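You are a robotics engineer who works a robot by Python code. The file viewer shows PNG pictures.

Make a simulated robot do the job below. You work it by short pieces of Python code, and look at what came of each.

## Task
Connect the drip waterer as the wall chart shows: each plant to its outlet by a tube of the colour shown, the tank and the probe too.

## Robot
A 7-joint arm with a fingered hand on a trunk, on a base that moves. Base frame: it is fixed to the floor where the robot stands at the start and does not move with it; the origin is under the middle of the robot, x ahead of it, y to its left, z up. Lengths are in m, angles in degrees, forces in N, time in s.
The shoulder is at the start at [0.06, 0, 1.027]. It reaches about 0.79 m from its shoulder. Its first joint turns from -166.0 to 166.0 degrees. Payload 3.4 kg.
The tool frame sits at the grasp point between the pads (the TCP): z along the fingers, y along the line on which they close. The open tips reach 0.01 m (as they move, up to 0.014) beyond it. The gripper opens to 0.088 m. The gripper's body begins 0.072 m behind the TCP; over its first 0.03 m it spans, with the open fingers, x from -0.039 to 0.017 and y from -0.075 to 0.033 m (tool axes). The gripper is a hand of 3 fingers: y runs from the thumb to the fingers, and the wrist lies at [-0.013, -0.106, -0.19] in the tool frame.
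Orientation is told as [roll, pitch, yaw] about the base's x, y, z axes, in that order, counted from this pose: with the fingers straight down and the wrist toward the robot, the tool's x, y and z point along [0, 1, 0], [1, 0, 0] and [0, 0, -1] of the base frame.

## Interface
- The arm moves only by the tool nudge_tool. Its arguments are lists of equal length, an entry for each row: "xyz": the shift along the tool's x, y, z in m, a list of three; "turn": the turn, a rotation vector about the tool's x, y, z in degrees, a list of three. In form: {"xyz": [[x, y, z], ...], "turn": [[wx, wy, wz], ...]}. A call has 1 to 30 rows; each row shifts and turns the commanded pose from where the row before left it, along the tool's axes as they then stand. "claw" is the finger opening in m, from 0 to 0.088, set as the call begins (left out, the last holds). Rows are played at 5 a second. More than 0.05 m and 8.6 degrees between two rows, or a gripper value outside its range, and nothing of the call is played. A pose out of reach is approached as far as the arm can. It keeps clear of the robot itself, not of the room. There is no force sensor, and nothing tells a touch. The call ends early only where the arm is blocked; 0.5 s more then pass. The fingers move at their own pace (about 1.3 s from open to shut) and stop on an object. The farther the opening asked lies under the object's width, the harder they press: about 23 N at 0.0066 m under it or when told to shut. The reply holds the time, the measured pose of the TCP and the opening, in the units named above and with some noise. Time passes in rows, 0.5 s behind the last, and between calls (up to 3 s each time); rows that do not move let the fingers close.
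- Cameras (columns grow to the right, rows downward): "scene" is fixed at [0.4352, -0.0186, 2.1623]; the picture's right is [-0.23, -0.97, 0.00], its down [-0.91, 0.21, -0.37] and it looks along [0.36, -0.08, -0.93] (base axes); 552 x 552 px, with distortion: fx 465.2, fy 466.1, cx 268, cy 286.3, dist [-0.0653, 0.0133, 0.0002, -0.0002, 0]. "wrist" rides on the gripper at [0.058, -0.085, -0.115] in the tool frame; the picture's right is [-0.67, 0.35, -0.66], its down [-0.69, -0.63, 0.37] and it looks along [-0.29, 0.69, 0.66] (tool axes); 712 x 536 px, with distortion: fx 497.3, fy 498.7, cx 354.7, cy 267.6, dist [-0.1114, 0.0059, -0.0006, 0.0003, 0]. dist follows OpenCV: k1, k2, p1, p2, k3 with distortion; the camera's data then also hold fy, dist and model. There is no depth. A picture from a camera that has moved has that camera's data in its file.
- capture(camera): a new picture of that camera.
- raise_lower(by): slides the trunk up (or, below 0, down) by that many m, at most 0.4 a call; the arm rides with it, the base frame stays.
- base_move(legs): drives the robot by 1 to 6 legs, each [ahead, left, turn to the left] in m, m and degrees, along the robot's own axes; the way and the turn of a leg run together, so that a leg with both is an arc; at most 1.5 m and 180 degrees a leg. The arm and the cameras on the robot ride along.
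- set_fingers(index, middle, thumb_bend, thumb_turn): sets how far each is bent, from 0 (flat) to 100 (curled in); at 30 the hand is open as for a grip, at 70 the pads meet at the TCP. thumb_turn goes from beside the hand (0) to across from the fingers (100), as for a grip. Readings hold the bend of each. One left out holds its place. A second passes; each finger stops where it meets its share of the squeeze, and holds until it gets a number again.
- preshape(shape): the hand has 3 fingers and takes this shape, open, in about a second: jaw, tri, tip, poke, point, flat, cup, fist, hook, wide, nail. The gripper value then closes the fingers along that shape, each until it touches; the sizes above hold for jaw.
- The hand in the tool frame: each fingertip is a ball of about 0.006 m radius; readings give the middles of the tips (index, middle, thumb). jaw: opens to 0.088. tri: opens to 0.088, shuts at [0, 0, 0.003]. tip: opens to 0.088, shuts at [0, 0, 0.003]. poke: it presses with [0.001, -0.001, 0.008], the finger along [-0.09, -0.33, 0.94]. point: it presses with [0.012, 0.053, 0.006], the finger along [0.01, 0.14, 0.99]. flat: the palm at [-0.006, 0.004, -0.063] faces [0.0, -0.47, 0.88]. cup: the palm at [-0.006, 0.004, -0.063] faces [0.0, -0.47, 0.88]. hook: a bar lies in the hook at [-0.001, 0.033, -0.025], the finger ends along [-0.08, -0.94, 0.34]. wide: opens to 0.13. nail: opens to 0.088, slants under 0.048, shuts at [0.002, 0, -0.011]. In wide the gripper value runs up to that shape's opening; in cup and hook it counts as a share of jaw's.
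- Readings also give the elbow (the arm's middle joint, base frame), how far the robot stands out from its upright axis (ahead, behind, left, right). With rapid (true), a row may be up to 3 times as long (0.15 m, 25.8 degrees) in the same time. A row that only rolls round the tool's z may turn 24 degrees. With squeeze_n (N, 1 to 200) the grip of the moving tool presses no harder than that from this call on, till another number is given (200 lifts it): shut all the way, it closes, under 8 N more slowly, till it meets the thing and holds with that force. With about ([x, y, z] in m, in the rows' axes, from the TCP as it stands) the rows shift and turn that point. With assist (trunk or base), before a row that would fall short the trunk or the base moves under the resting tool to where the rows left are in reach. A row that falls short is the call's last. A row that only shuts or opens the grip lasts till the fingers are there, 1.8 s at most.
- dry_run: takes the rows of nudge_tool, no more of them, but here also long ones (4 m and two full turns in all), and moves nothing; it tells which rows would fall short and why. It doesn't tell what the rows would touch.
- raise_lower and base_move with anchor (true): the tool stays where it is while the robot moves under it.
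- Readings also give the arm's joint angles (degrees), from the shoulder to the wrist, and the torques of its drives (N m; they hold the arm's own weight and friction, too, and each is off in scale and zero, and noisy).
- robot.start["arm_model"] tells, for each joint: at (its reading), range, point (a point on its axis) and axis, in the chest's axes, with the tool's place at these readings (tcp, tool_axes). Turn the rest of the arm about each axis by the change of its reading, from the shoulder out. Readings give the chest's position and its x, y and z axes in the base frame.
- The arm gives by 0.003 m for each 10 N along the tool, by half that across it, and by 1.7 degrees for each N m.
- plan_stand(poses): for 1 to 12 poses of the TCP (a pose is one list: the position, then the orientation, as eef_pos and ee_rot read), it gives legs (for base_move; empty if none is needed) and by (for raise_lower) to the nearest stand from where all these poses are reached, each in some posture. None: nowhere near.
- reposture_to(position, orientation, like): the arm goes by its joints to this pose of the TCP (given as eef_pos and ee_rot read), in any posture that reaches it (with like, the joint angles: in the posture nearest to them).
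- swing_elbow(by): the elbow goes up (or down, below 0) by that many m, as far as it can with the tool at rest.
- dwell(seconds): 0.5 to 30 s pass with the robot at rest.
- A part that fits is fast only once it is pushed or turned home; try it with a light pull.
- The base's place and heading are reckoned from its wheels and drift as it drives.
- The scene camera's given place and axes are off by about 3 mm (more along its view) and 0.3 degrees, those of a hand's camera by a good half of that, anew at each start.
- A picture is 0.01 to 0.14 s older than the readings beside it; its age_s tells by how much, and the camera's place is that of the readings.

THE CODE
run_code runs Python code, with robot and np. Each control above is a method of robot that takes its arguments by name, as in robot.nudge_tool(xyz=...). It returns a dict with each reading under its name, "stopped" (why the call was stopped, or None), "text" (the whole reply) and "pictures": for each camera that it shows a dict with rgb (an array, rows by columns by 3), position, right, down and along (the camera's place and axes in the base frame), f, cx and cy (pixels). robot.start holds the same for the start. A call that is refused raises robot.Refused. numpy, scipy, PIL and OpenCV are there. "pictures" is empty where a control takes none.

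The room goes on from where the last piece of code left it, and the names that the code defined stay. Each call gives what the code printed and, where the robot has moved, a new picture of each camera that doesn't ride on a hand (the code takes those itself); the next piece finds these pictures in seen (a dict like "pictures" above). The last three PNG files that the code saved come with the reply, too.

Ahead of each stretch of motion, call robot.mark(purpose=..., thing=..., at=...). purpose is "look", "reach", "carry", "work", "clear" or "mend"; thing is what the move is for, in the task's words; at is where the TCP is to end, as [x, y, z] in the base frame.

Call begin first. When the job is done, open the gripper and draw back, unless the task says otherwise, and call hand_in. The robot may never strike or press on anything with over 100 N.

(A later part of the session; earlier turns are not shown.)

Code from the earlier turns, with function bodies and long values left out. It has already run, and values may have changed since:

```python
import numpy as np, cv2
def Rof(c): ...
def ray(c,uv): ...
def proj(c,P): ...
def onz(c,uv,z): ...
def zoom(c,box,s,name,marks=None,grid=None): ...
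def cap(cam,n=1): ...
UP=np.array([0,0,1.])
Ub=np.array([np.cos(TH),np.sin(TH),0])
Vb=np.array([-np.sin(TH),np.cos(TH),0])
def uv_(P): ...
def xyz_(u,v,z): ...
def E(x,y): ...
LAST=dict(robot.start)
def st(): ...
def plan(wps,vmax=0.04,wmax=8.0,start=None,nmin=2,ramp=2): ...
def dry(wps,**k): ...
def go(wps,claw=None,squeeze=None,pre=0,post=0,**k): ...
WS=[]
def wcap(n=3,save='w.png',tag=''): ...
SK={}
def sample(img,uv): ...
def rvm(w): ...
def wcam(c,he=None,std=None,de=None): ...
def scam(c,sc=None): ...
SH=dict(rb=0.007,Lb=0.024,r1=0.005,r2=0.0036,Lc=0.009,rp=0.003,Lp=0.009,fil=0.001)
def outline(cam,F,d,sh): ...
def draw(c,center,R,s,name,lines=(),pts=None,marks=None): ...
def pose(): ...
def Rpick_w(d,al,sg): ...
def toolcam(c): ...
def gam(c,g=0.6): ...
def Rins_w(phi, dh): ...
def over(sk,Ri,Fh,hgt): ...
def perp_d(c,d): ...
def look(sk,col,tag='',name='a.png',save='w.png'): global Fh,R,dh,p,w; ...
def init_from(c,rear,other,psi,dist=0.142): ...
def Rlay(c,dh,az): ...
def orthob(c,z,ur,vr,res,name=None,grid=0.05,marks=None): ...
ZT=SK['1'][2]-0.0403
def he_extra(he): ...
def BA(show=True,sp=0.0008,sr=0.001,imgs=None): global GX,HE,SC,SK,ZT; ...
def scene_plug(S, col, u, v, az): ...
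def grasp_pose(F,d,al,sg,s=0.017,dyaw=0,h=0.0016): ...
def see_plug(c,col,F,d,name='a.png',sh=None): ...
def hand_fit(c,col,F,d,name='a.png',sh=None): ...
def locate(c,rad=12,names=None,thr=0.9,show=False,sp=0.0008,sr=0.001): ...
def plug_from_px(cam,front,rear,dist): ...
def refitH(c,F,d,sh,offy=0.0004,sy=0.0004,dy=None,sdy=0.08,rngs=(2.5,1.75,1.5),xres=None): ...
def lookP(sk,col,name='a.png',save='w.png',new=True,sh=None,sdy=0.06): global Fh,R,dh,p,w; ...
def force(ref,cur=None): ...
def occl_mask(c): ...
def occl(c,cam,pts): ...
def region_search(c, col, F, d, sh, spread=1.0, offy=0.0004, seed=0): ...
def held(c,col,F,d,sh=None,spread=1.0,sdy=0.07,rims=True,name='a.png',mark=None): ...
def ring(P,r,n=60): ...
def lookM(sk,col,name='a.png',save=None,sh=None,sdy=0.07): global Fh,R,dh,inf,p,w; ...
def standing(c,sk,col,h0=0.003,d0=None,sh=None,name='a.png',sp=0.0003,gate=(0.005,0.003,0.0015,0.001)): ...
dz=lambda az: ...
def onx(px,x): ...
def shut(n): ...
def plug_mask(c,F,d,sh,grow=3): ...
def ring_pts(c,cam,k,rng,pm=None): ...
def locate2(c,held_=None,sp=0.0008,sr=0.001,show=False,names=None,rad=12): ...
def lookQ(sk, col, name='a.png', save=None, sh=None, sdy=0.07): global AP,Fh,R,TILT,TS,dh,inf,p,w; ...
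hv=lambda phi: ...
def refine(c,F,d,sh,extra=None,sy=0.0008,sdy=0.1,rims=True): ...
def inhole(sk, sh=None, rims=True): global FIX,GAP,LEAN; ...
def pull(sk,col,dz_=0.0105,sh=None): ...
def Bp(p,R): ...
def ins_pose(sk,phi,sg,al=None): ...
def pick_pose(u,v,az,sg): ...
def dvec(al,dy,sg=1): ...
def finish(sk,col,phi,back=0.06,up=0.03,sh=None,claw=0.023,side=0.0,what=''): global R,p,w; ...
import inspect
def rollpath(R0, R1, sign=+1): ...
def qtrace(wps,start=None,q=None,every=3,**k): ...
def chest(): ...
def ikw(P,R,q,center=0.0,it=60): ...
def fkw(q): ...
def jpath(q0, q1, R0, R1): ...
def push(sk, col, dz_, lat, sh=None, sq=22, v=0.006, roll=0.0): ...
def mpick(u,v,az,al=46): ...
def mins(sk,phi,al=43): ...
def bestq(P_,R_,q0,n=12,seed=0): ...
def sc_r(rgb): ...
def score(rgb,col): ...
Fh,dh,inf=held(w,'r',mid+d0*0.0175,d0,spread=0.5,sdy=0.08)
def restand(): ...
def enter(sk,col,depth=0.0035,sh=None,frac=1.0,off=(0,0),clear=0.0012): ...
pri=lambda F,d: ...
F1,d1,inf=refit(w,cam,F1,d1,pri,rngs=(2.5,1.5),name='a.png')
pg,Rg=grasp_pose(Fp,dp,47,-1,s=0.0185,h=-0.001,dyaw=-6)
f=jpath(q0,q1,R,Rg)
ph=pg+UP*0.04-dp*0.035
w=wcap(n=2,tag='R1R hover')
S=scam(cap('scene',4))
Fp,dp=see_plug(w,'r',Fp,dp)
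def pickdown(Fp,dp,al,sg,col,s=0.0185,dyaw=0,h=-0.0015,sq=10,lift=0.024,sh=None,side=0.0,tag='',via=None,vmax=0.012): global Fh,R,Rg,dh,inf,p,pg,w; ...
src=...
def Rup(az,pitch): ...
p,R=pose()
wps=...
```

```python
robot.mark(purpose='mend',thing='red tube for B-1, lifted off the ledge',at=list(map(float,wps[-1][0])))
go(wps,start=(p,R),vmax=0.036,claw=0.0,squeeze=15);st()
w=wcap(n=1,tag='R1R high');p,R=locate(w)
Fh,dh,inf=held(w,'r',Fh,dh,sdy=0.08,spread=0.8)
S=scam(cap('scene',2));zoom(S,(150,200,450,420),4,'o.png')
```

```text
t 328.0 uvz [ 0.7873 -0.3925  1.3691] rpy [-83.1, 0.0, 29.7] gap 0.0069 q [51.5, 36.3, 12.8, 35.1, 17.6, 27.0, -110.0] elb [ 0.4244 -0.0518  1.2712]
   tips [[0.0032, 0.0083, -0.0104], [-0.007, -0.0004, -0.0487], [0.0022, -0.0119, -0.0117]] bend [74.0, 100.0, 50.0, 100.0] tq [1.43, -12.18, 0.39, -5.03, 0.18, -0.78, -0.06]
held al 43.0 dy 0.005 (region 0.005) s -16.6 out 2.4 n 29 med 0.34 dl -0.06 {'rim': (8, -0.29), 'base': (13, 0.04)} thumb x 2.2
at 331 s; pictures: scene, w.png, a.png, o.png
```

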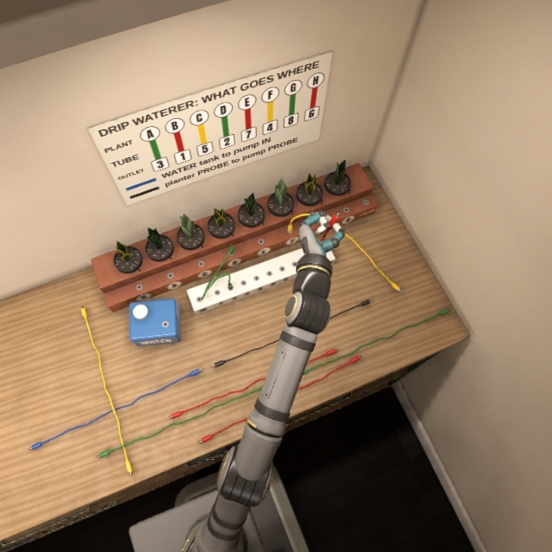

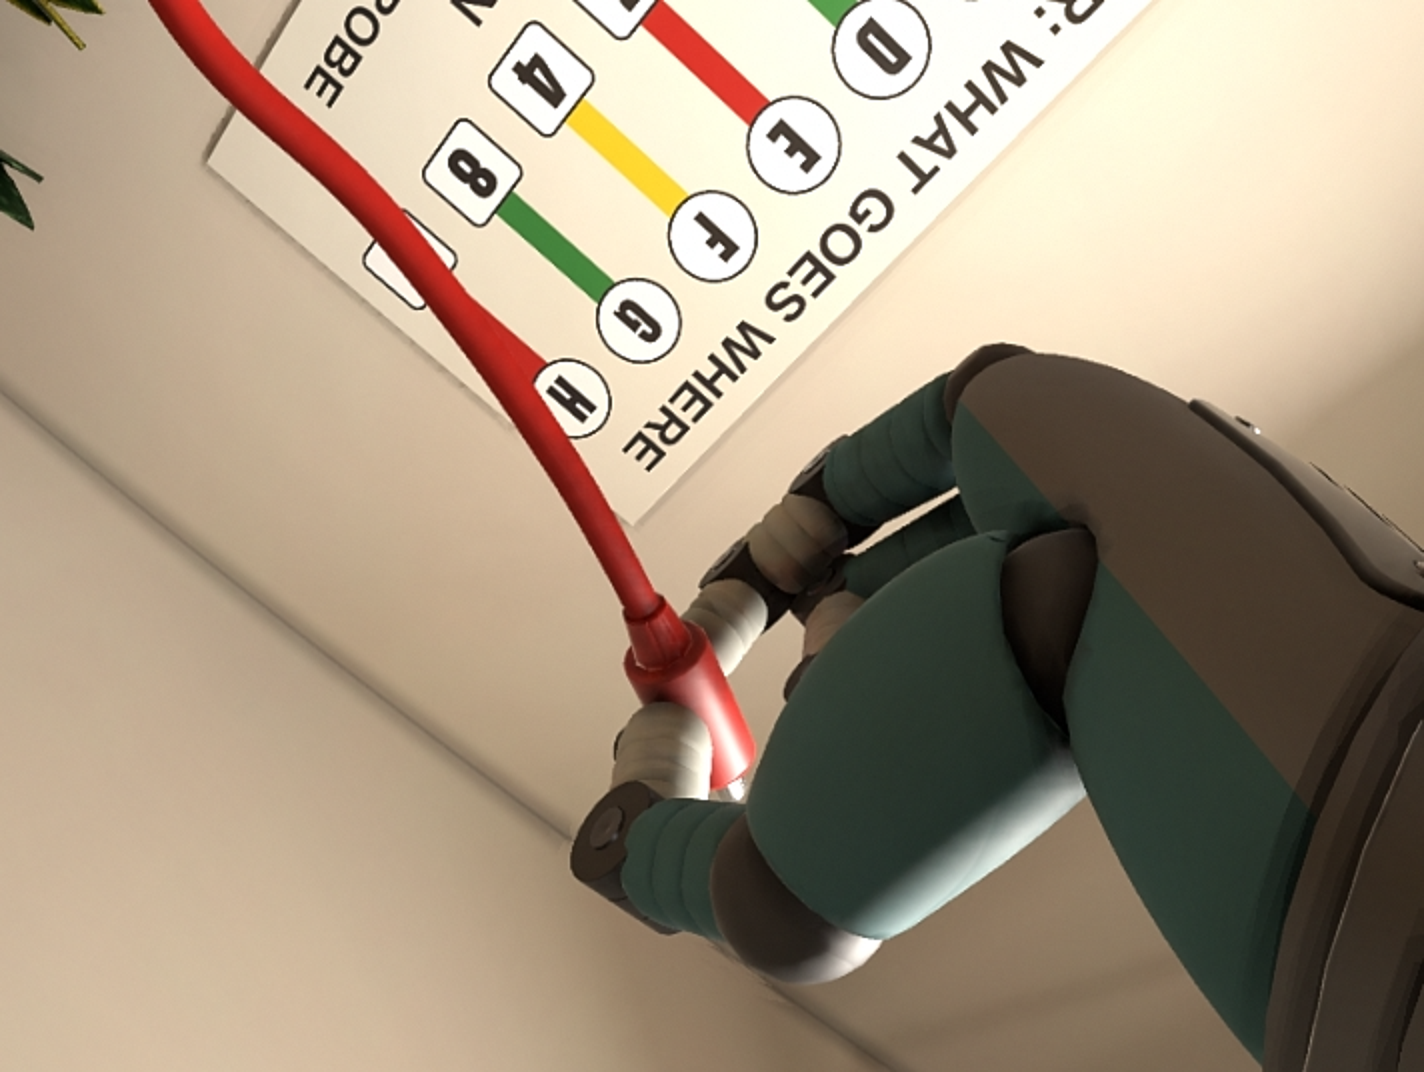

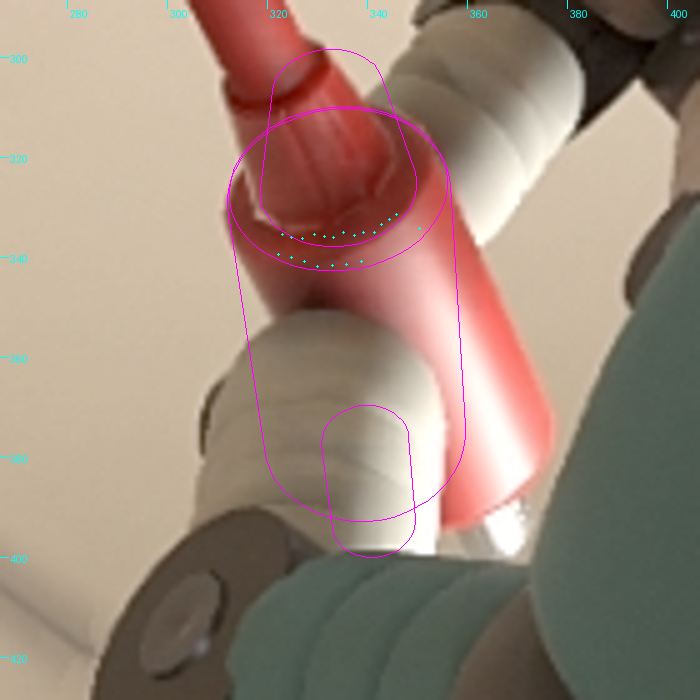

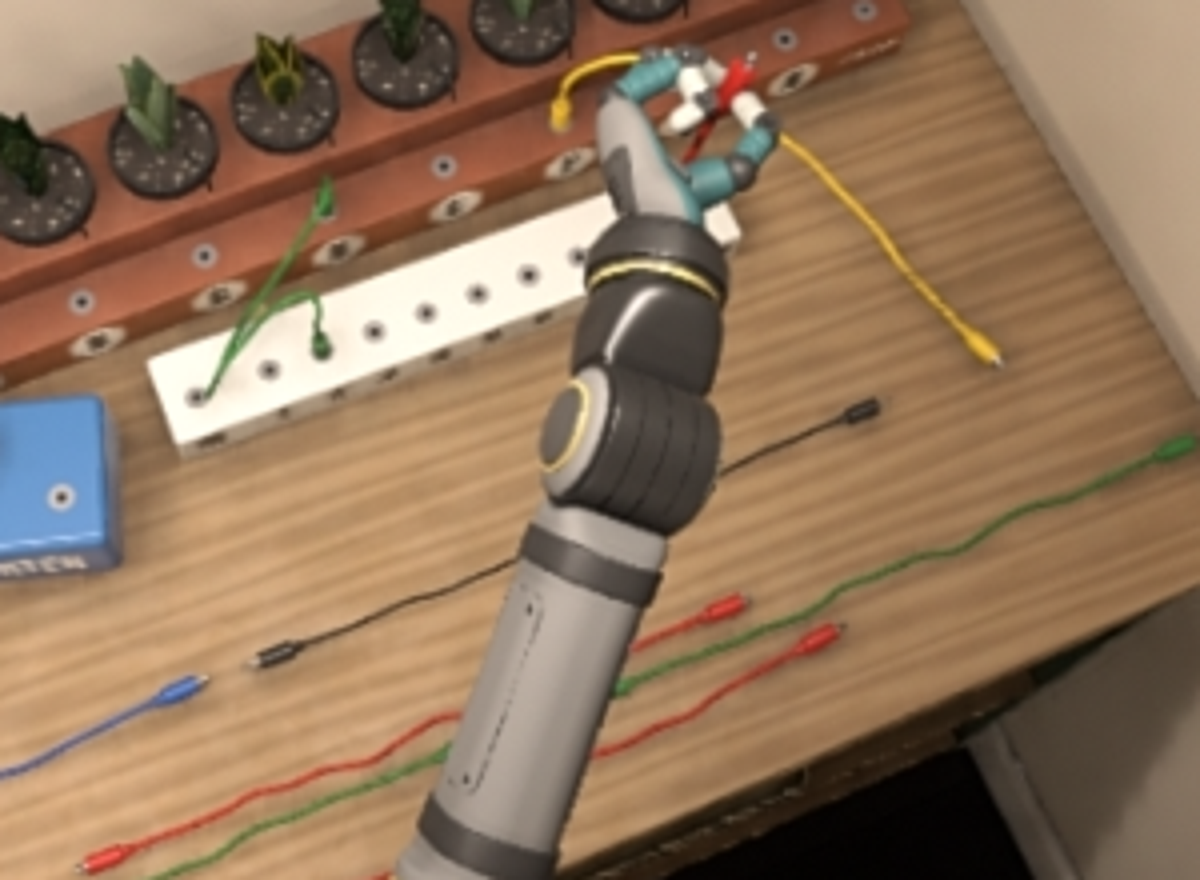

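```python
w=wcap(n=2,tag='R1R high2');p,R=locate(w)
mid=(w['tips'][0]+w['tips'][2])/2;d0=dvec(24,0,-1)
Fh,dh,inf=held(w,'r',mid+d0*0.017,d0,spread=0.5,sdy=0.08)
S=scam(cap('scene',2));print(uv_(p+R@(Fh-dh*0.06)))
```

```text
held al 26.5 dy 0.030 (region 0.021) s -15.7 out 0.5 n 56 med 0.19 dl -0.03 {'rim': (10, 0.32), 'base': (12, 0.05), 'top': (13, -0.07)} thumb x 2.2
[ 0.7709 -0.3568  1.3302]
at 332 s; pictures: w.png, a.png
```

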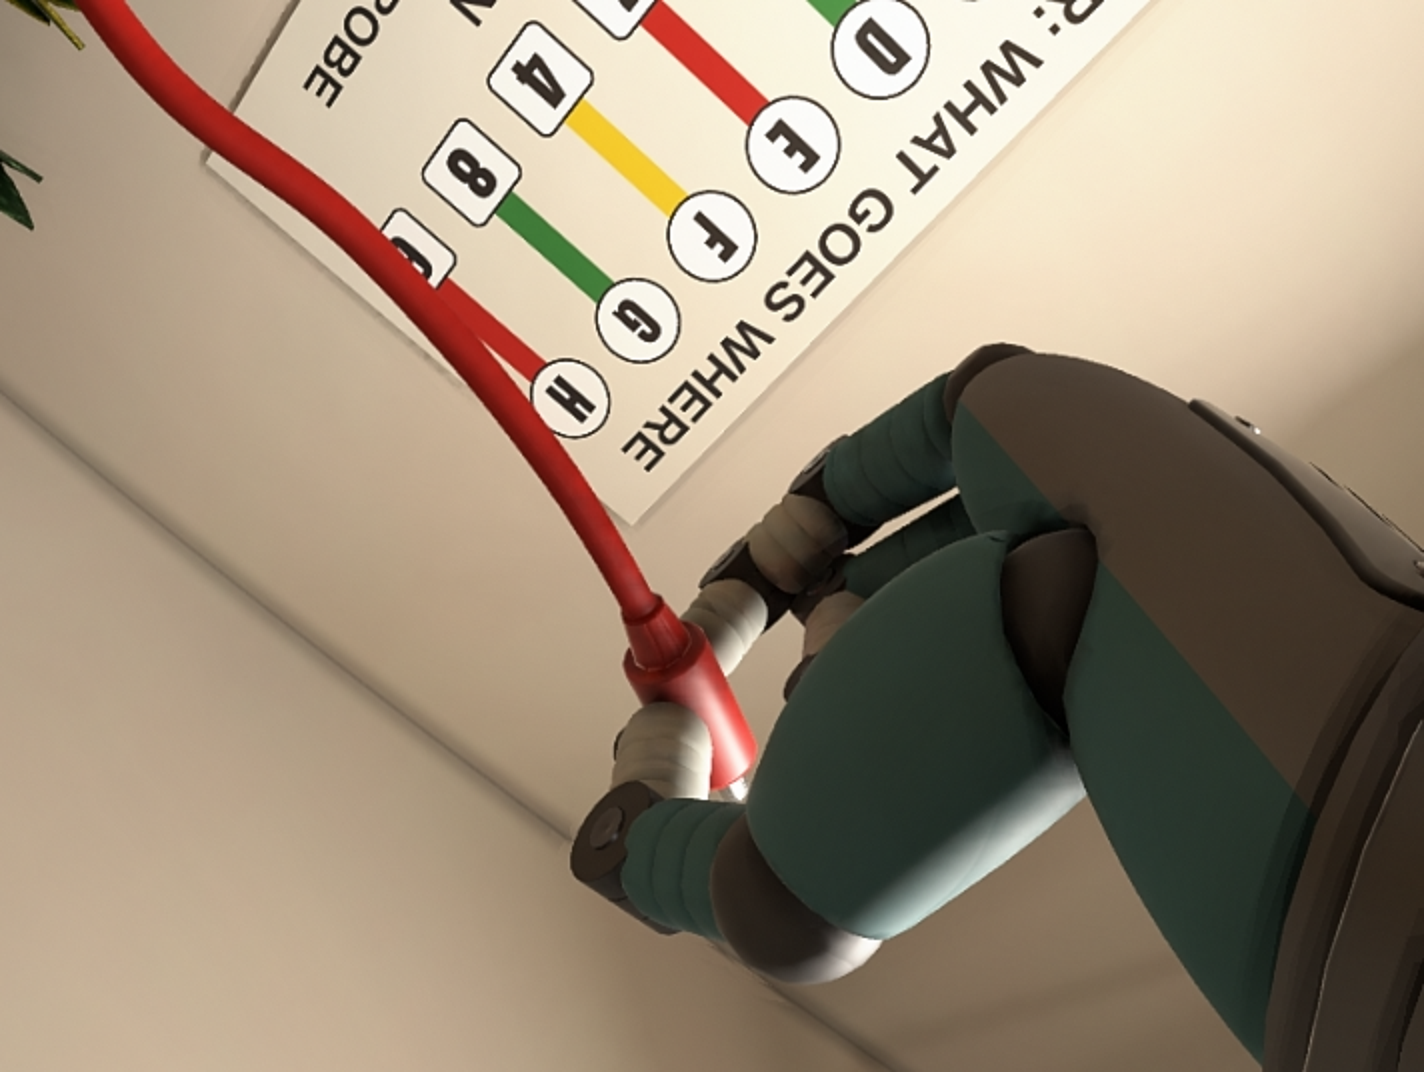

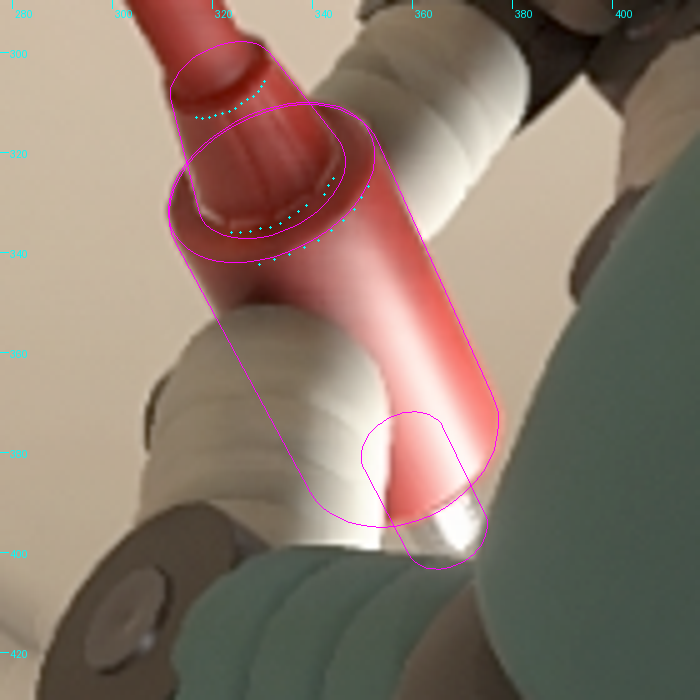

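```python
q0=np.array(LAST['joint angles']);Ri=Rins_w(28,dvec(42,0,-1));P1=xyz_(0.88,-0.07,1.05)
q1,e=ikw(P1,Ri,[10,30,-5,95,-15,0,77]);print(q1,e)
f=jpath(q0,q1,R,Ri)
wps=[(xyz_(0.80,-0.385,1.315),f(0.08)),(xyz_(0.805,-0.30,1.215),f(0.33)),(xyz_(0.825,-0.18,1.115),f(0.68)),(P1,Ri)]
r=dry(wps,start=(p,R),vmax=0.035);qtrace(wps,start=(p,R),vmax=0.035)
Lp_=xyz_(0.78,-0.35,0.886)
for pp,RR in plan(wps,start=(p,R),vmax=0.035)[2][::2]:
    v_=Lp_-pp;print(uv_(pp).round(2),'dist %.2f'%np.linalg.norm(v_),'to L in tool',(RR.T@v_/np.linalg.norm(v_)).round(2),'down',(RR.T@-UP).round(2),'z',uv_(RR[:,2]).round(2))
```

```text
[ 19.7291  22.9863   2.0382  99.861  -15.9719  -0.5875  76.4644] 2.711440339768576e-05
20 rows: every row is in reach
fingertips at the last pose, as now bent (base frame): [[0.88, 0.067, 1.061], [0.846, 0.052, 1.08], [0.866, 0.082, 1.062]]
0 [ 0.79  -0.389  1.356] [  52   33   14   42   19   24 -109] 0.0 cam [ 0.669 -0.302  1.314]
3 [ 0.802 -0.367  1.278] [ 53  29  14  59  27  16 -96] 0.0 cam [ 0.69  -0.264  1.254]
6 [ 0.805 -0.304  1.218] [ 51  20  14  78  36  10 -81] 0.1 cam [ 0.701 -0.19   1.223]
9 [ 0.811 -0.247  1.167] [ 44  16  10  90  44   6 -63] 0.1 cam [ 0.717 -0.131  1.203]
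12 [ 0.823 -0.19   1.122] [ 45  15  16  98  56   2 -52] 0.1 cam [ 0.734 -0.084  1.19 ]
15 [ 0.843 -0.132  1.084] [ 33  17   9 102  69   0 -38] 0.1 cam [ 0.761 -0.046  1.182]
18 [ 0.875 -0.078  1.054] [ 29  22  11 100  79  -2 -25] 0.1 cam [ 0.794 -0.02   1.172]
19 [ 0.88 -0.07  1.05] [ 29  24  14 100  79  -3 -22] 0.1 cam [ 0.799 -0.017  1.17 ]
[ 0.79 -0.39  1.36] dist 0.47 to L in tool [ 1.   -0.02  0.07] down [ 0.99 -0.03  0.16] z [ 0.34 -0.93 -0.16]
[ 0.8  -0.38  1.3 ] dist 0.42 to L in tool [ 0.95 -0.21  0.25] down [ 0.93 -0.18  0.33] z [ 0.34 -0.88 -0.33]
[ 0.8  -0.35  1.26] dist 0.37 to L in tool [ 0.77 -0.39  0.5 ] down [ 0.79 -0.33  0.52] z [ 0.35 -0.78 -0.52]
[ 0.8  -0.3   1.22] dist 0.34 to L in tool [ 0.46 -0.51  0.72] down [ 0.6  -0.45  0.67] z [ 0.37 -0.65 -0.67]
[ 0.81 -0.27  1.18] dist 0.31 to L in tool [ 0.08 -0.53  0.84] down [ 0.36 -0.51  0.78] z [ 0.39 -0.49 -0.78]
[ 0.81 -0.23  1.15] dist 0.29 to L in tool [-0.33 -0.43  0.84] down [ 0.11 -0.52  0.85] z [ 0.43 -0.31 -0.85]
[ 0.82 -0.19  1.12] dist 0.29 to L in tool [-0.68 -0.22  0.7 ] down [-0.16 -0.47  0.87] z [ 0.48 -0.12 -0.87]
[ 0.83 -0.15  1.1 ] dist 0.29 to L in tool [-0.88  0.07  0.47] down [-0.39 -0.37  0.84] z [ 0.53  0.05 -0.84]
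[ 0.85 -0.11  1.07] dist 0.31 to L in tool [-0.92  0.35  0.17] down [-0.59 -0.21  0.78] z [ 0.59  0.21 -0.78]
[ 0.87 -0.08  1.05] dist 0.33 to L in tool [-0.83  0.55 -0.1 ] down [-0.72 -0.04  0.69] z [ 0.64  0.33 -0.69]
at 332 s; pictures: scene
```

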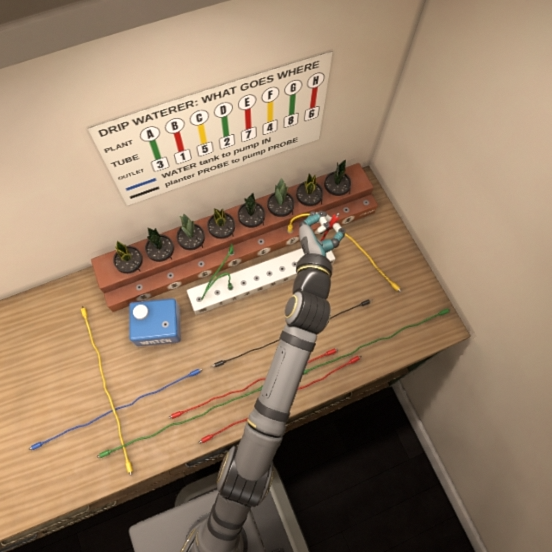

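```python
wps=wps[:3]+[(xyz_(0.875,-0.085,1.055),f(0.97)),(xyz_(0.96,-0.047,1.02),Ri),(xyz_(1.008,-0.035,0.975),Ri)]
r=dry(wps,start=(p,R),vmax=0.036)
robot.mark(purpose='carry',thing='red tube to plant B',at=list(map(float,over('B',Ri,Fh,0.0))))
if 'every row' in r['text']:
    go(wps,start=(p,R),vmax=0.036,claw=0.0,squeeze=21);st()
    def lookQ(sk,col,name='a.png',save=None,sh=None,sdy=0.07,wide=False):
        global w,p,R,Fh,dh,inf,TS,TILT,AP
        sh=sh or SH
        w=wcap(n=1,tag=sk+' Q',save=save)
        if wide:
            mid=(w['tips'][0]+w['tips'][2])/2;best=None
            for al in (12,24,36,48):
                d0=dvec(al,dh[1]*0.5,-1);F_,d_,i_=held(w,col,mid-d0*inf['s'],d0,sh=sh,sdy=sdy,name=None,spread=0.6)
                sc_=i_['n']*(1-min(i_['med'],0.8))
                if best is None or sc_>best[0]: best=(sc_,F_,d_,i_)
            Fh,dh,inf=best[1:];print('-> al %.1f'%np.degrees(np.arctan2(dh[2],-dh[0])))
        else: Fh,dh,inf=held(w,col,Fh,dh,sh=sh,sdy=sdy,name=None,spread=0.7)
        p,R=locate2(w,(Fh,dh,sh));cam=wcam(w,de=w['de']);tc=toolcam(w)
        if name: draw(gam(w,0.7),proj(tc,Fh-dh*0.004),80,5,name,list(outline(tc,Fh,dh,sh))+[proj(cam,ring(SK[sk],0.009))],w['rings'].get(sk))
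        TS=uv_(p+R@(Fh+dh*sh['Lp'])-SK[sk]);TILT=np.degrees(np.arcsin(uv_(R@dh)[:2]));AP=uv_(p+R@(Fh+dh*inf['s'])-SK[sk])
        print(list(w['obs']),{k:len(v) for k,v in w['rings'].items()},'tip-sock',np.round(TS*1e3,1),'tilt',np.round(TILT,1),'axis at pinch',np.round(AP*1e3,1),'t',LAST['clock'])
    lookQ('B','r',save='w.png',wide=True)
    S=scam(cap('scene',2));orthob(S,ZT+0.004,(0.6,1.1),(-0.55,0.2),0.0007,'o.png')
```

```text
24 rows: every row is in reach
fingertips at the last pose, as now bent (base frame): [[1.0, 0.123, 0.985], [0.967, 0.108, 1.004], [0.987, 0.137, 0.986]]
t 338.0 uvz [ 1.0084 -0.0369  0.9766] rpy [48.0, 0.3, -52.4] gap 0.0061 q [-8.2, 61.4, -36.6, 59.4, 65.5, 13.3, 26.8] elb [0.5497 0.097  1.1832]
   tips [[0.0032, 0.0083, -0.0104], [-0.0066, -0.0024, -0.05], [0.0034, -0.0125, -0.0107]] bend [74.0, 100.0, 50.0, 100.0] tq [1.28, -14.52, -3.36, -4.24, 0.07, -0.43, 0.04]
held al 14.7 dy -0.023 (region -0.039) s -15.3 out -0.6 n 45 med 0.17 dl -0.15 {'rim': (13, 0.05), 'base': (13, -0.12), 'top': (12, 0.05)} thumb x 3.4
held al 14.7 dy -0.024 (region 0.007) s -15.3 out -0.6 n 43 med 0.17 dl -0.15 {'rim': (13, 0.01), 'base': (13, -0.13), 'top': (10, 0.15)} thumb x 3.4
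held al 14.7 dy -0.023 (region 0.097) s -15.3 out -0.6 n 45 med 0.12 dl -0.16 {'rim': (13, 0.0), 'base': (13, -0.13), 'top': (11, 0.11)} thumb x 3.4
held al 14.6 dy -0.023 (region 0.190) s -15.3 out -0.6 n 48 med 0.12 dl -0.17 {'rim': (13, 0.02), 'base': (13, -0.12), 'top': (11, 0.04)} thumb x 3.4
-> al 14.6
['E'] {} tip-sock [-14.4  -6.4  34.7] tilt [-24.8 -11.1] axis at pinch [-4.2 -1.8 56.2] t 338.0
at 338 s; pictures: scene, w.png, a.png, o.png
```

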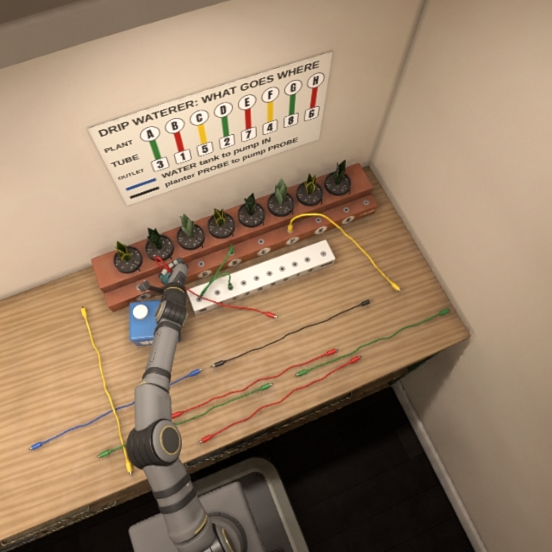

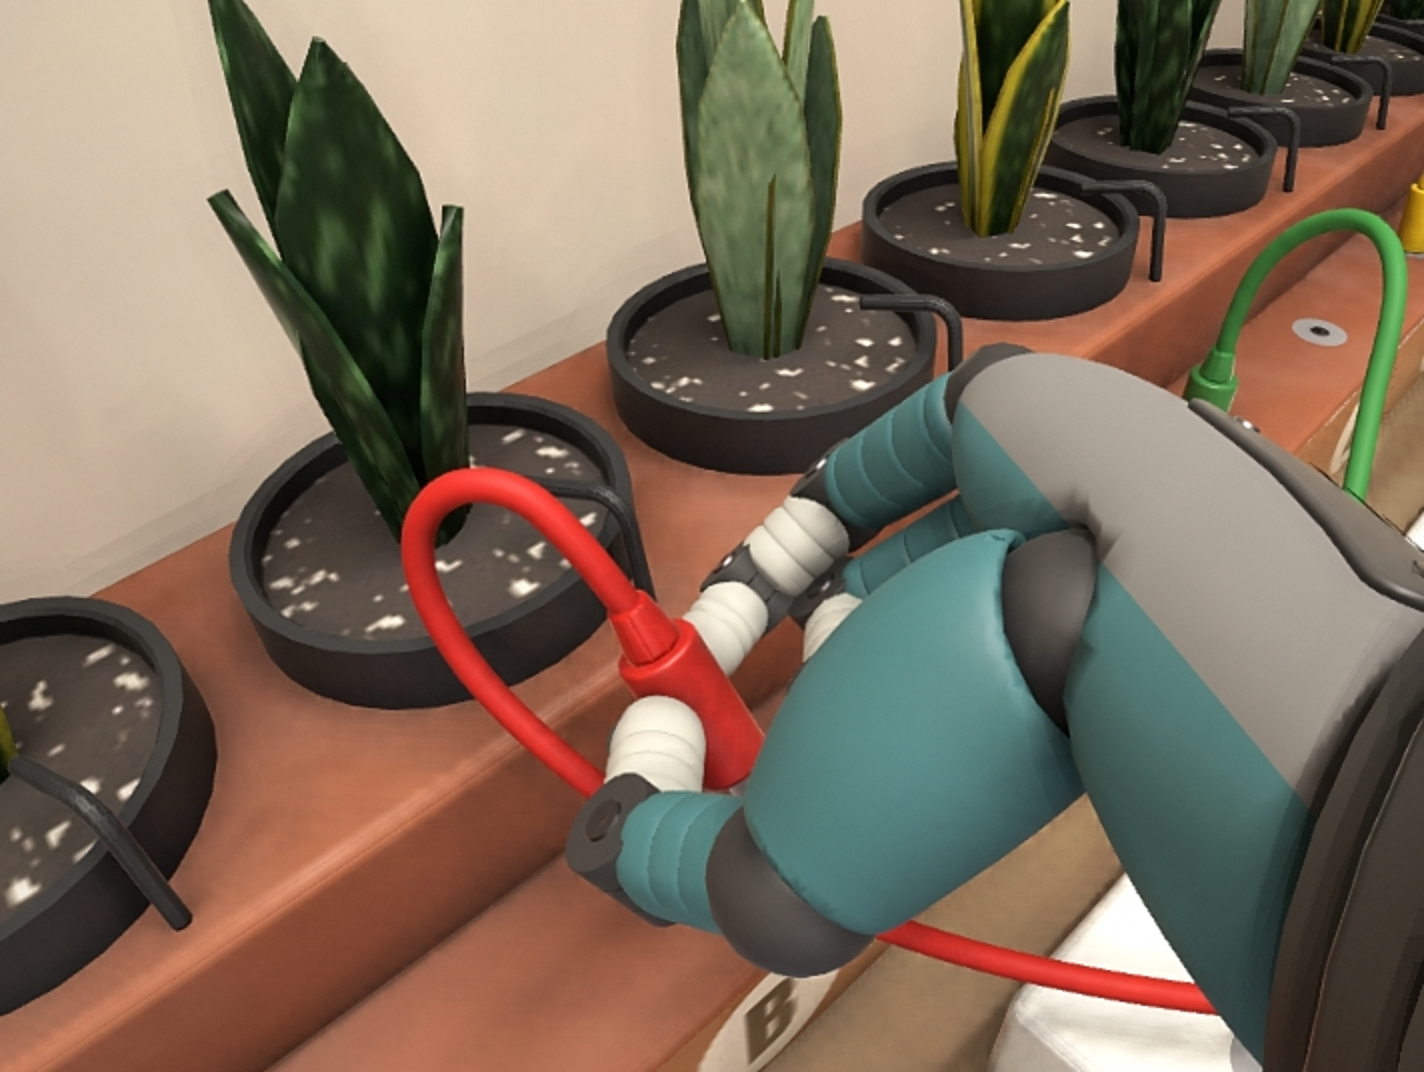

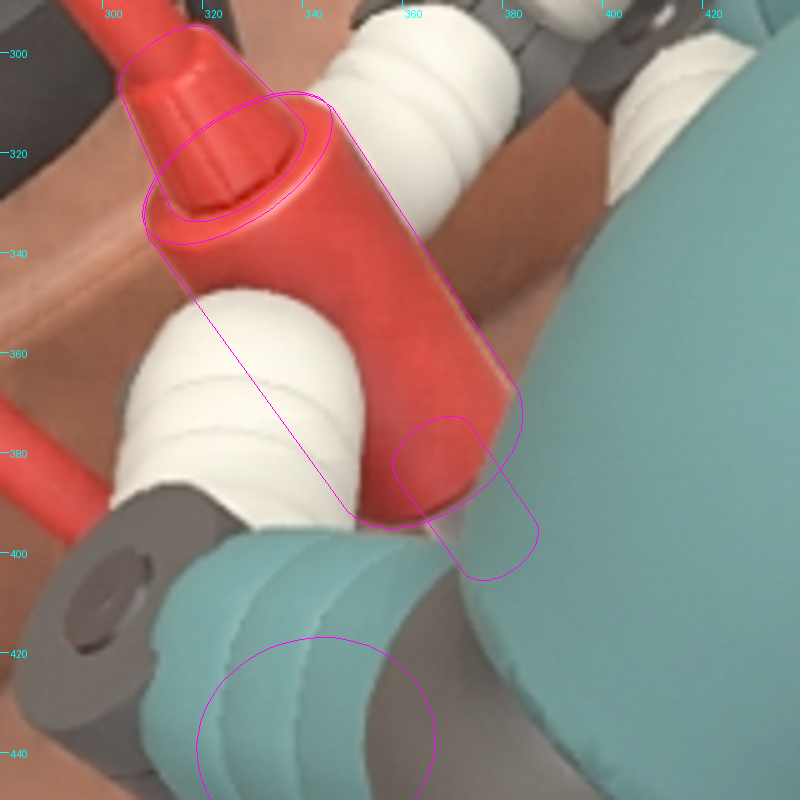

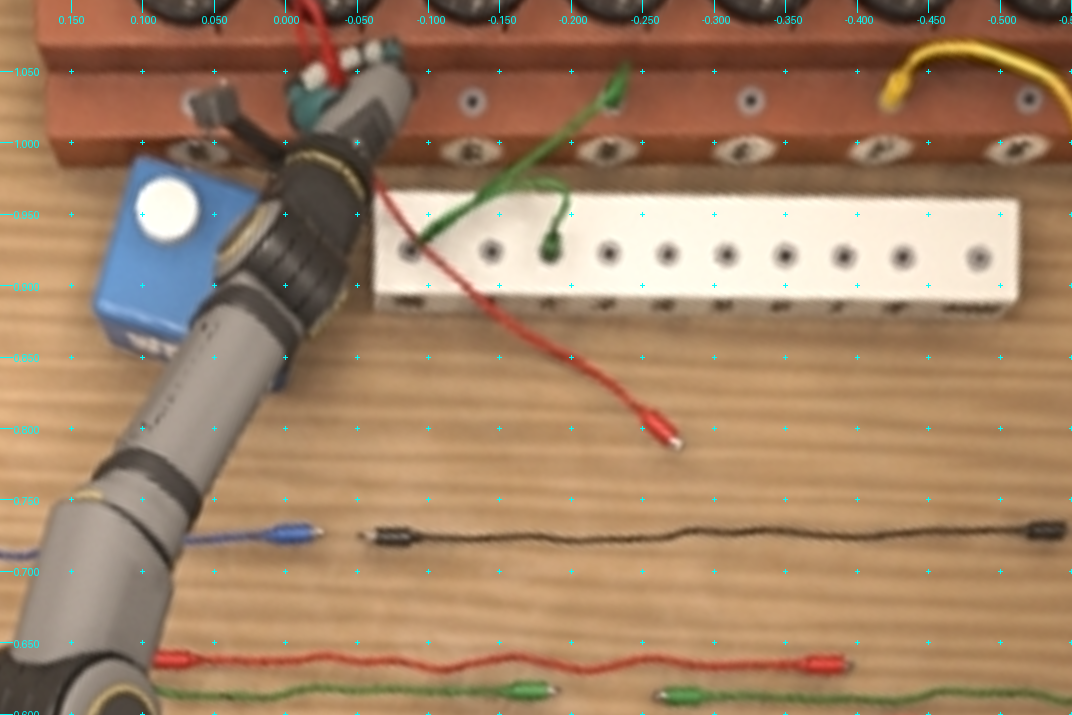

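```python
S=scam(cap('scene',4));cam=wcam(w,de=w['de'])
def tube_ray(px,zs=np.arange(0.92,1.06,0.001)):
    out=[]
    rr=ray(cam,np.array(px,float)).reshape(-1,3)[0];ts=np.arange(0.06,0.26,0.001);X=cam['position']+ts[:,None]*rr
    sc=score(sample(S['rgb'].astype(np.float32),proj(S,X)),'r');i=sc.argmax();return uv_(X[i]).round(4),round(float(sc[i]),2),round(ts[i],3)
for px in [(300,280),(265,252),(235,240),(210,262),(215,305),(245,347),(280,380),(298,392),(445,467),(480,479),(520,487),(560,494),(600,498)]: 
    rr=ray(cam,np.array(px,float)).reshape(-1,3)[0]
    print(px,tube_ray(px),'| on z .933',uv_(onz(cam,np.array(px,float),0.933)).round(4),'z .95',uv_(onz(cam,np.array(px,float),0.95)).round(4))
print(uv_(SK['B']),uv_(p+R@(Fh+dh*0.009)))
zoom(S,(140,240,220,320),12,'o.png')
```

```text
(300, 280) (array([ 1.013 , -0.0328,  1.0081]), 1.61, np.float64(0.137)) | on z .933 [ 1.0863 -0.0753  0.933 ] z .95 [ 1.0697 -0.0657  0.95  ]
(265, 252) (array([ 1.0169, -0.0263,  1.0196]), 2.39, np.float64(0.13)) | on z .933 [ 1.1179 -0.0752  0.933 ] z .95 [ 1.0981 -0.0656  0.95  ]
(235, 240) (array([ 1.02  , -0.0204,  1.0252]), 2.62, np.float64(0.127)) | on z .933 [ 1.1394 -0.0691  0.933 ] z .95 [ 1.1174 -0.0601  0.95  ]
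(210, 262) (array([ 1.0304, -0.016 ,  1.0145]), 1.82, np.float64(0.14)) | on z .933 [ 1.1325 -0.0492  0.933 ] z .95 [ 1.1112 -0.0423  0.95  ]
(215, 305) (array([ 1.0433, -0.0173,  0.9875]), 2.28, np.float64(0.167)) | on z .933 [ 1.1015 -0.0349  0.933 ] z .95 [ 1.0834 -0.0294  0.95  ]
(245, 347) (array([ 1.0496, -0.0249,  0.9548]), 1.83, np.float64(0.196)) | on z .933 [ 1.0685 -0.0314  0.933 ] z .95 [ 1.0538 -0.0263  0.95  ]
(280, 380) (array([ 1.0389, -0.0307,  0.9389]), 2.05, np.float64(0.203)) | on z .933 [ 1.0431 -0.0325  0.933 ] z .95 [ 1.031  -0.0273  0.95  ]
(298, 392) (array([ 1.0335, -0.0346,  0.9326]), 2.2, np.float64(0.206)) | on z .933 [ 1.0332 -0.0344  0.933 ] z .95 [ 1.0221 -0.029   0.95  ]
(445, 467) (array([ 0.9405, -0.0059,  1.0422]), -0.59, np.float64(0.064)) | on z .933 [ 0.9717 -0.0528  0.933 ] z .95 [ 0.9668 -0.0455  0.95  ]
(480, 479) (array([ 0.9365, -0.0073,  1.0429]), -0.68, np.float64(0.063)) | on z .933 [ 0.9603 -0.058   0.933 ] z .95 [ 0.9566 -0.0502  0.95  ]
(520, 487) (array([ 0.9488, -0.065 ,  0.9336]), 0.11, np.float64(0.187)) | on z .933 [ 0.9489 -0.0653  0.933 ] z .95 [ 0.9463 -0.0568  0.95  ]
(560, 494) (array([ 0.9377, -0.0728,  0.933 ]), -0.22, np.float64(0.19)) | on z .933 [ 0.9377 -0.0728  0.933 ] z .95 [ 0.9363 -0.0634  0.95  ]
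(600, 498) (array([ 0.9271, -0.0786,  0.937 ]), -0.39, np.float64(0.189)) | on z .933 [ 0.9271 -0.081   0.933 ] z .95 [ 0.9269 -0.0708  0.95  ]
[ 1.0068 -0.0352  0.9301] [ 0.9924 -0.0416  0.9648]
at 338 s; pictures: o.png
```

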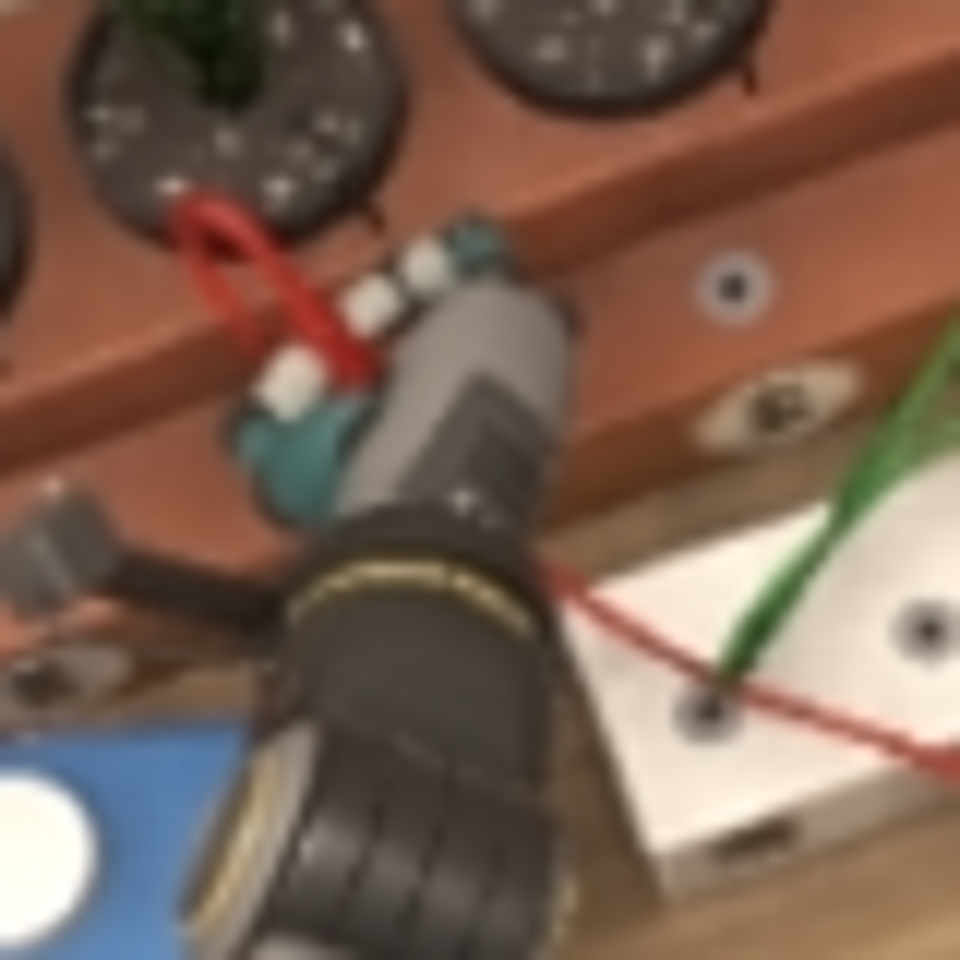

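```python
good=[c for c in WS if 'de' in c and len(c.get('obs',{}))>=4]
print(len(WS),len(good))
def patch(c,cam,P,e1,e2,hs,res):
    a=np.arange(-hs,hs+1e-9,res);X=P+a[None,:,None]*e1+a[:,None,None]*e2;X=X.reshape(-1,3)
    Q=(P-cam['position'])@Rof(cam)
    if Q[2]<0.04 or np.hypot(Q[0],Q[1])/Q[2]>0.95: return None
    U=proj(cam,X);H,W=c['rgb'].shape[:2]
    if U.min()<2 or U[:,0].max()>W-3 or U[:,1].max()>H-3: return None
    if occl(c,cam,X[::7] if False else U[::7]).mean()>0.0: return None
    g=c['rgb'].astype(np.float32).mean(2);return sample(g,U).reshape(len(a),len(a)),np.linalg.svd(np.c_[U[-1]-U[-len(a)],U[-1]-U[len(a)-1]])[1].min()/(2*hs*1e3)
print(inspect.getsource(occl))
def ncc(a,b):
    a=a-a.mean();b=b-b.mean();return (a*b).sum()/np.sqrt((a*a).sum()*(b*b).sum()+1e-9)
cams=[wcam(c,de=c['de']) for c in good]
def consist(P,e1,e2,hs,res):
    ps=[patch(c,cm,P,e1,e2,hs,res) for c,cm in zip(good,cams)];ps=[(q[0]-q[0].mean())/(q[0].std()+1e-3) for q in ps if q is not None and q[1]>0.9]
    if len(ps)<3: return 0,len(ps),None
    m=np.median(ps,0);return np.median([ncc(m,q) for q in ps]),len(ps),m
for k in 'CDE':
    v=uv_(SK[k])[1]
    print(k,[(u,np.round(consist(xyz_(u,v,0.905),Vb,UP,0.016,0.0008)[:2],2).tolist()) for u in (0.978,0.981,0.984,0.987,0.990)])
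    print(k,[(z,np.round(consist(xyz_(1.07,v,z),Vb,Ub,0.012,0.0006)[:2],2).tolist()) for z in (0.966,0.968,0.970,0.972,0.974,0.976)])
```

```text
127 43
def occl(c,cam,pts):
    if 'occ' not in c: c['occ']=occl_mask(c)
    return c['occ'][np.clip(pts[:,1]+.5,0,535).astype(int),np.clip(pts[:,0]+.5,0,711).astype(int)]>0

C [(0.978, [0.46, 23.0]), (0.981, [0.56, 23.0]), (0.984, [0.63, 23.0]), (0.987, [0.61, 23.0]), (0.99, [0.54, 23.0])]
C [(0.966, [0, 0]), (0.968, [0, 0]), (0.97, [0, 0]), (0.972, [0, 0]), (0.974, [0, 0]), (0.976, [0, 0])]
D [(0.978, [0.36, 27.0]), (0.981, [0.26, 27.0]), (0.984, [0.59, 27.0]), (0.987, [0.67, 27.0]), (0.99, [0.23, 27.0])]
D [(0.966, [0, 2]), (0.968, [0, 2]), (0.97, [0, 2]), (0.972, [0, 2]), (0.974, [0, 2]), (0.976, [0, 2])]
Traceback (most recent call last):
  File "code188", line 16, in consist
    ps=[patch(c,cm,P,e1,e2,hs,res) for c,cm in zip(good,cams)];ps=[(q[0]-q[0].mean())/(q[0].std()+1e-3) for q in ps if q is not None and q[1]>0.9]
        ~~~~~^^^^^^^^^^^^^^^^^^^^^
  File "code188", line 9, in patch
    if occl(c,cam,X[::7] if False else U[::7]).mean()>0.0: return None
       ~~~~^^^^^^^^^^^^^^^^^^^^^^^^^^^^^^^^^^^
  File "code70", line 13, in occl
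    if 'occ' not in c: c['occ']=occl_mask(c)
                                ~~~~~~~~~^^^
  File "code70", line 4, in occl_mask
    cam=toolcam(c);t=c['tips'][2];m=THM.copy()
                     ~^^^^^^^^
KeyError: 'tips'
at 338 s; pictures: none, as the robot has not moved
```

```python
good=[c for c in WS if 'de' in c and len(c.get('obs',{}))>=4 and 'tips' in c];cams=[wcam(c,de=c['de']) for c in good]
def consist(P,e1,e2,hs,res,mn=0.45):
    ps=[patch(c,cm,P,e1,e2,hs,res) for c,cm in zip(good,cams)];ps=[(q[0]-q[0].mean())/(q[0].std()+1e-3) for q in ps if q is not None and q[1]>mn]
    if len(ps)<2: return 0,len(ps),None
    m=np.mean(ps,0);return m.std(),len(ps),m
for k in 'BCDE':
    v=uv_(SK[k])[1]
    print(k,[(round(u,4),np.round(consist(xyz_(u,v,0.905),Vb,UP,0.016,0.0008,0.8)[:2],2).tolist()) for u in np.arange(0.983,0.9881,0.001)])
    print(k,[(round(z,3),np.round(consist(xyz_(1.08,v,z),Vb,Ub,0.016,0.0006)[:2],2).tolist()) for z in np.arange(0.964,0.981,0.002)])
print([(i,c['tag'],len(c['obs'])) for i,c in enumerate(good)])
```

```text
B [(np.float64(0.983), [0.93, 9.0]), (np.float64(0.984), [0.95, 9.0]), (np.float64(0.985), [0.94, 9.0]), (np.float64(0.986), [0.91, 9.0]), (np.float64(0.987), [0.88, 9.0]), (np.float64(0.988), [0.85, 9.0])]
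B [(np.float64(0.964), [0.99, 2.0]), (np.float64(0.966), [1.0, 2.0]), (np.float64(0.968), [1.0, 2.0]), (np.float64(0.97), [1.0, 2.0]), (np.float64(0.972), [1.0, 2.0]), (np.float64(0.974), [1.0, 2.0]), (np.float64(0.976), [1.0, 2.0]), (np.float64(0.978), [1.0, 2.0]), (np.float64(0.98), [1.0, 2.0])]
C [(np.float64(0.983), [0.64, 26.0]), (np.float64(0.984), [0.66, 26.0]), (np.float64(0.985), [0.66, 26.0]), (np.float64(0.986), [0.64, 26.0]), (np.float64(0.987), [0.6, 26.0]), (np.float64(0.988), [0.57, 26.0])]
C [(np.float64(0.964), [0.99, 2.0]), (np.float64(0.966), [0.99, 2.0]), (np.float64(0.968), [0.99, 2.0]), (np.float64(0.97), [0.99, 2.0]), (np.float64(0.972), [0.99, 2.0]), (np.float64(0.974), [0.99, 2.0]), (np.float64(0.976), [0.99, 2.0]), (np.float64(0.978), [0.99, 2.0]), (np.float64(0.98), [0.99, 2.0])]
D [(np.float64(0.983), [0.57, 27.0]), (np.float64(0.984), [0.62, 28.0]), (np.float64(0.985), [0.65, 28.0]), (np.float64(0.986), [0.63, 28.0]), (np.float64(0.987), [0.59, 28.0]), (np.float64(0.988), [0.55, 28.0])]
D [(np.float64(0.964), [0.54, 17.0]), (np.float64(0.966), [0.43, 17.0]), (np.float64(0.968), [0.41, 17.0]), (np.float64(0.97), [0.6, 17.0]), (np.float64(0.972), [0.83, 16.0]), (np.float64(0.974), [0.93, 15.0]), (np.float64(0.976), [0.87, 15.0]), (np.float64(0.978), [0.79, 15.0]), (np.float64(0.98), [0.75, 15.0])]
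E [(np.float64(0.983), [0.56, 24.0]), (np.float64(0.984), [0.6, 24.0]), (np.float64(0.985), [0.63, 24.0]), (np.float64(0.986), [0.64, 25.0]), (np.float64(0.987), [0.61, 25.0]), (np.float64(0.988), [0.57, 25.0])]
E [(np.float64(0.964), [0.44, 7.0]), (np.float64(0.966), [0.43, 7.0]), (np.float64(0.968), [0.68, 6.0]), (np.float64(0.97), [0.82, 6.0]), (np.float64(0.972), [0.92, 5.0]), (np.float64(0.974), [0.97, 4.0]), (np.float64(0.976), [0.92, 4.0]), (np.float64(0.978), [0.89, 4.0]), (np.float64(0.98), [0.85, 4.0])]
[(0, '', 11), (1, '', 4), (2, 'lay', 4), (3, 'laid', 4), (4, 'cable hover', 4), (5, 'cable up', 6), (6, 'cable down', 9), (7, 'G3L hover2', 4), (8, 'G3L lifted', 4), (9, 'check', 4), (10, 'nail hover', 4), (11, 'nail lifted', 4), (12, '2P', 7), (13, '2P', 8), (14, '2P', 6), (15, '2P', 4), (16, '2P', 5), (17, '2P', 5), (18, '2 clear', 10), (19, 'seek', 7), (20, 'G3R hoverP', 4), (21, 'toD', 9), (22, '2 hoverM', 9), (23, '2 hoverM', 10), (24, '2 pinch', 9), (25, '2 Q', 9), (26, '2 Q', 9), (27, '2 Q', 7), (28, 'Y2L hover', 6), (29, 'Y2L lifted', 7), (30, 'G3 hoverM', 5), (31, 'recheck', 5), (32, '2 Q', 6), (33, '2 Q', 8), (34, '2 Q', 9), (35, '2 Q', 9), (36, '2 Q', 8), (37, '2 Q', 9), (38, '2 clear', 10), (39, 'R1L mid', 7), (40, 'B Q', 8)]
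at 338 s; pictures: none, as the robot has not moved
```

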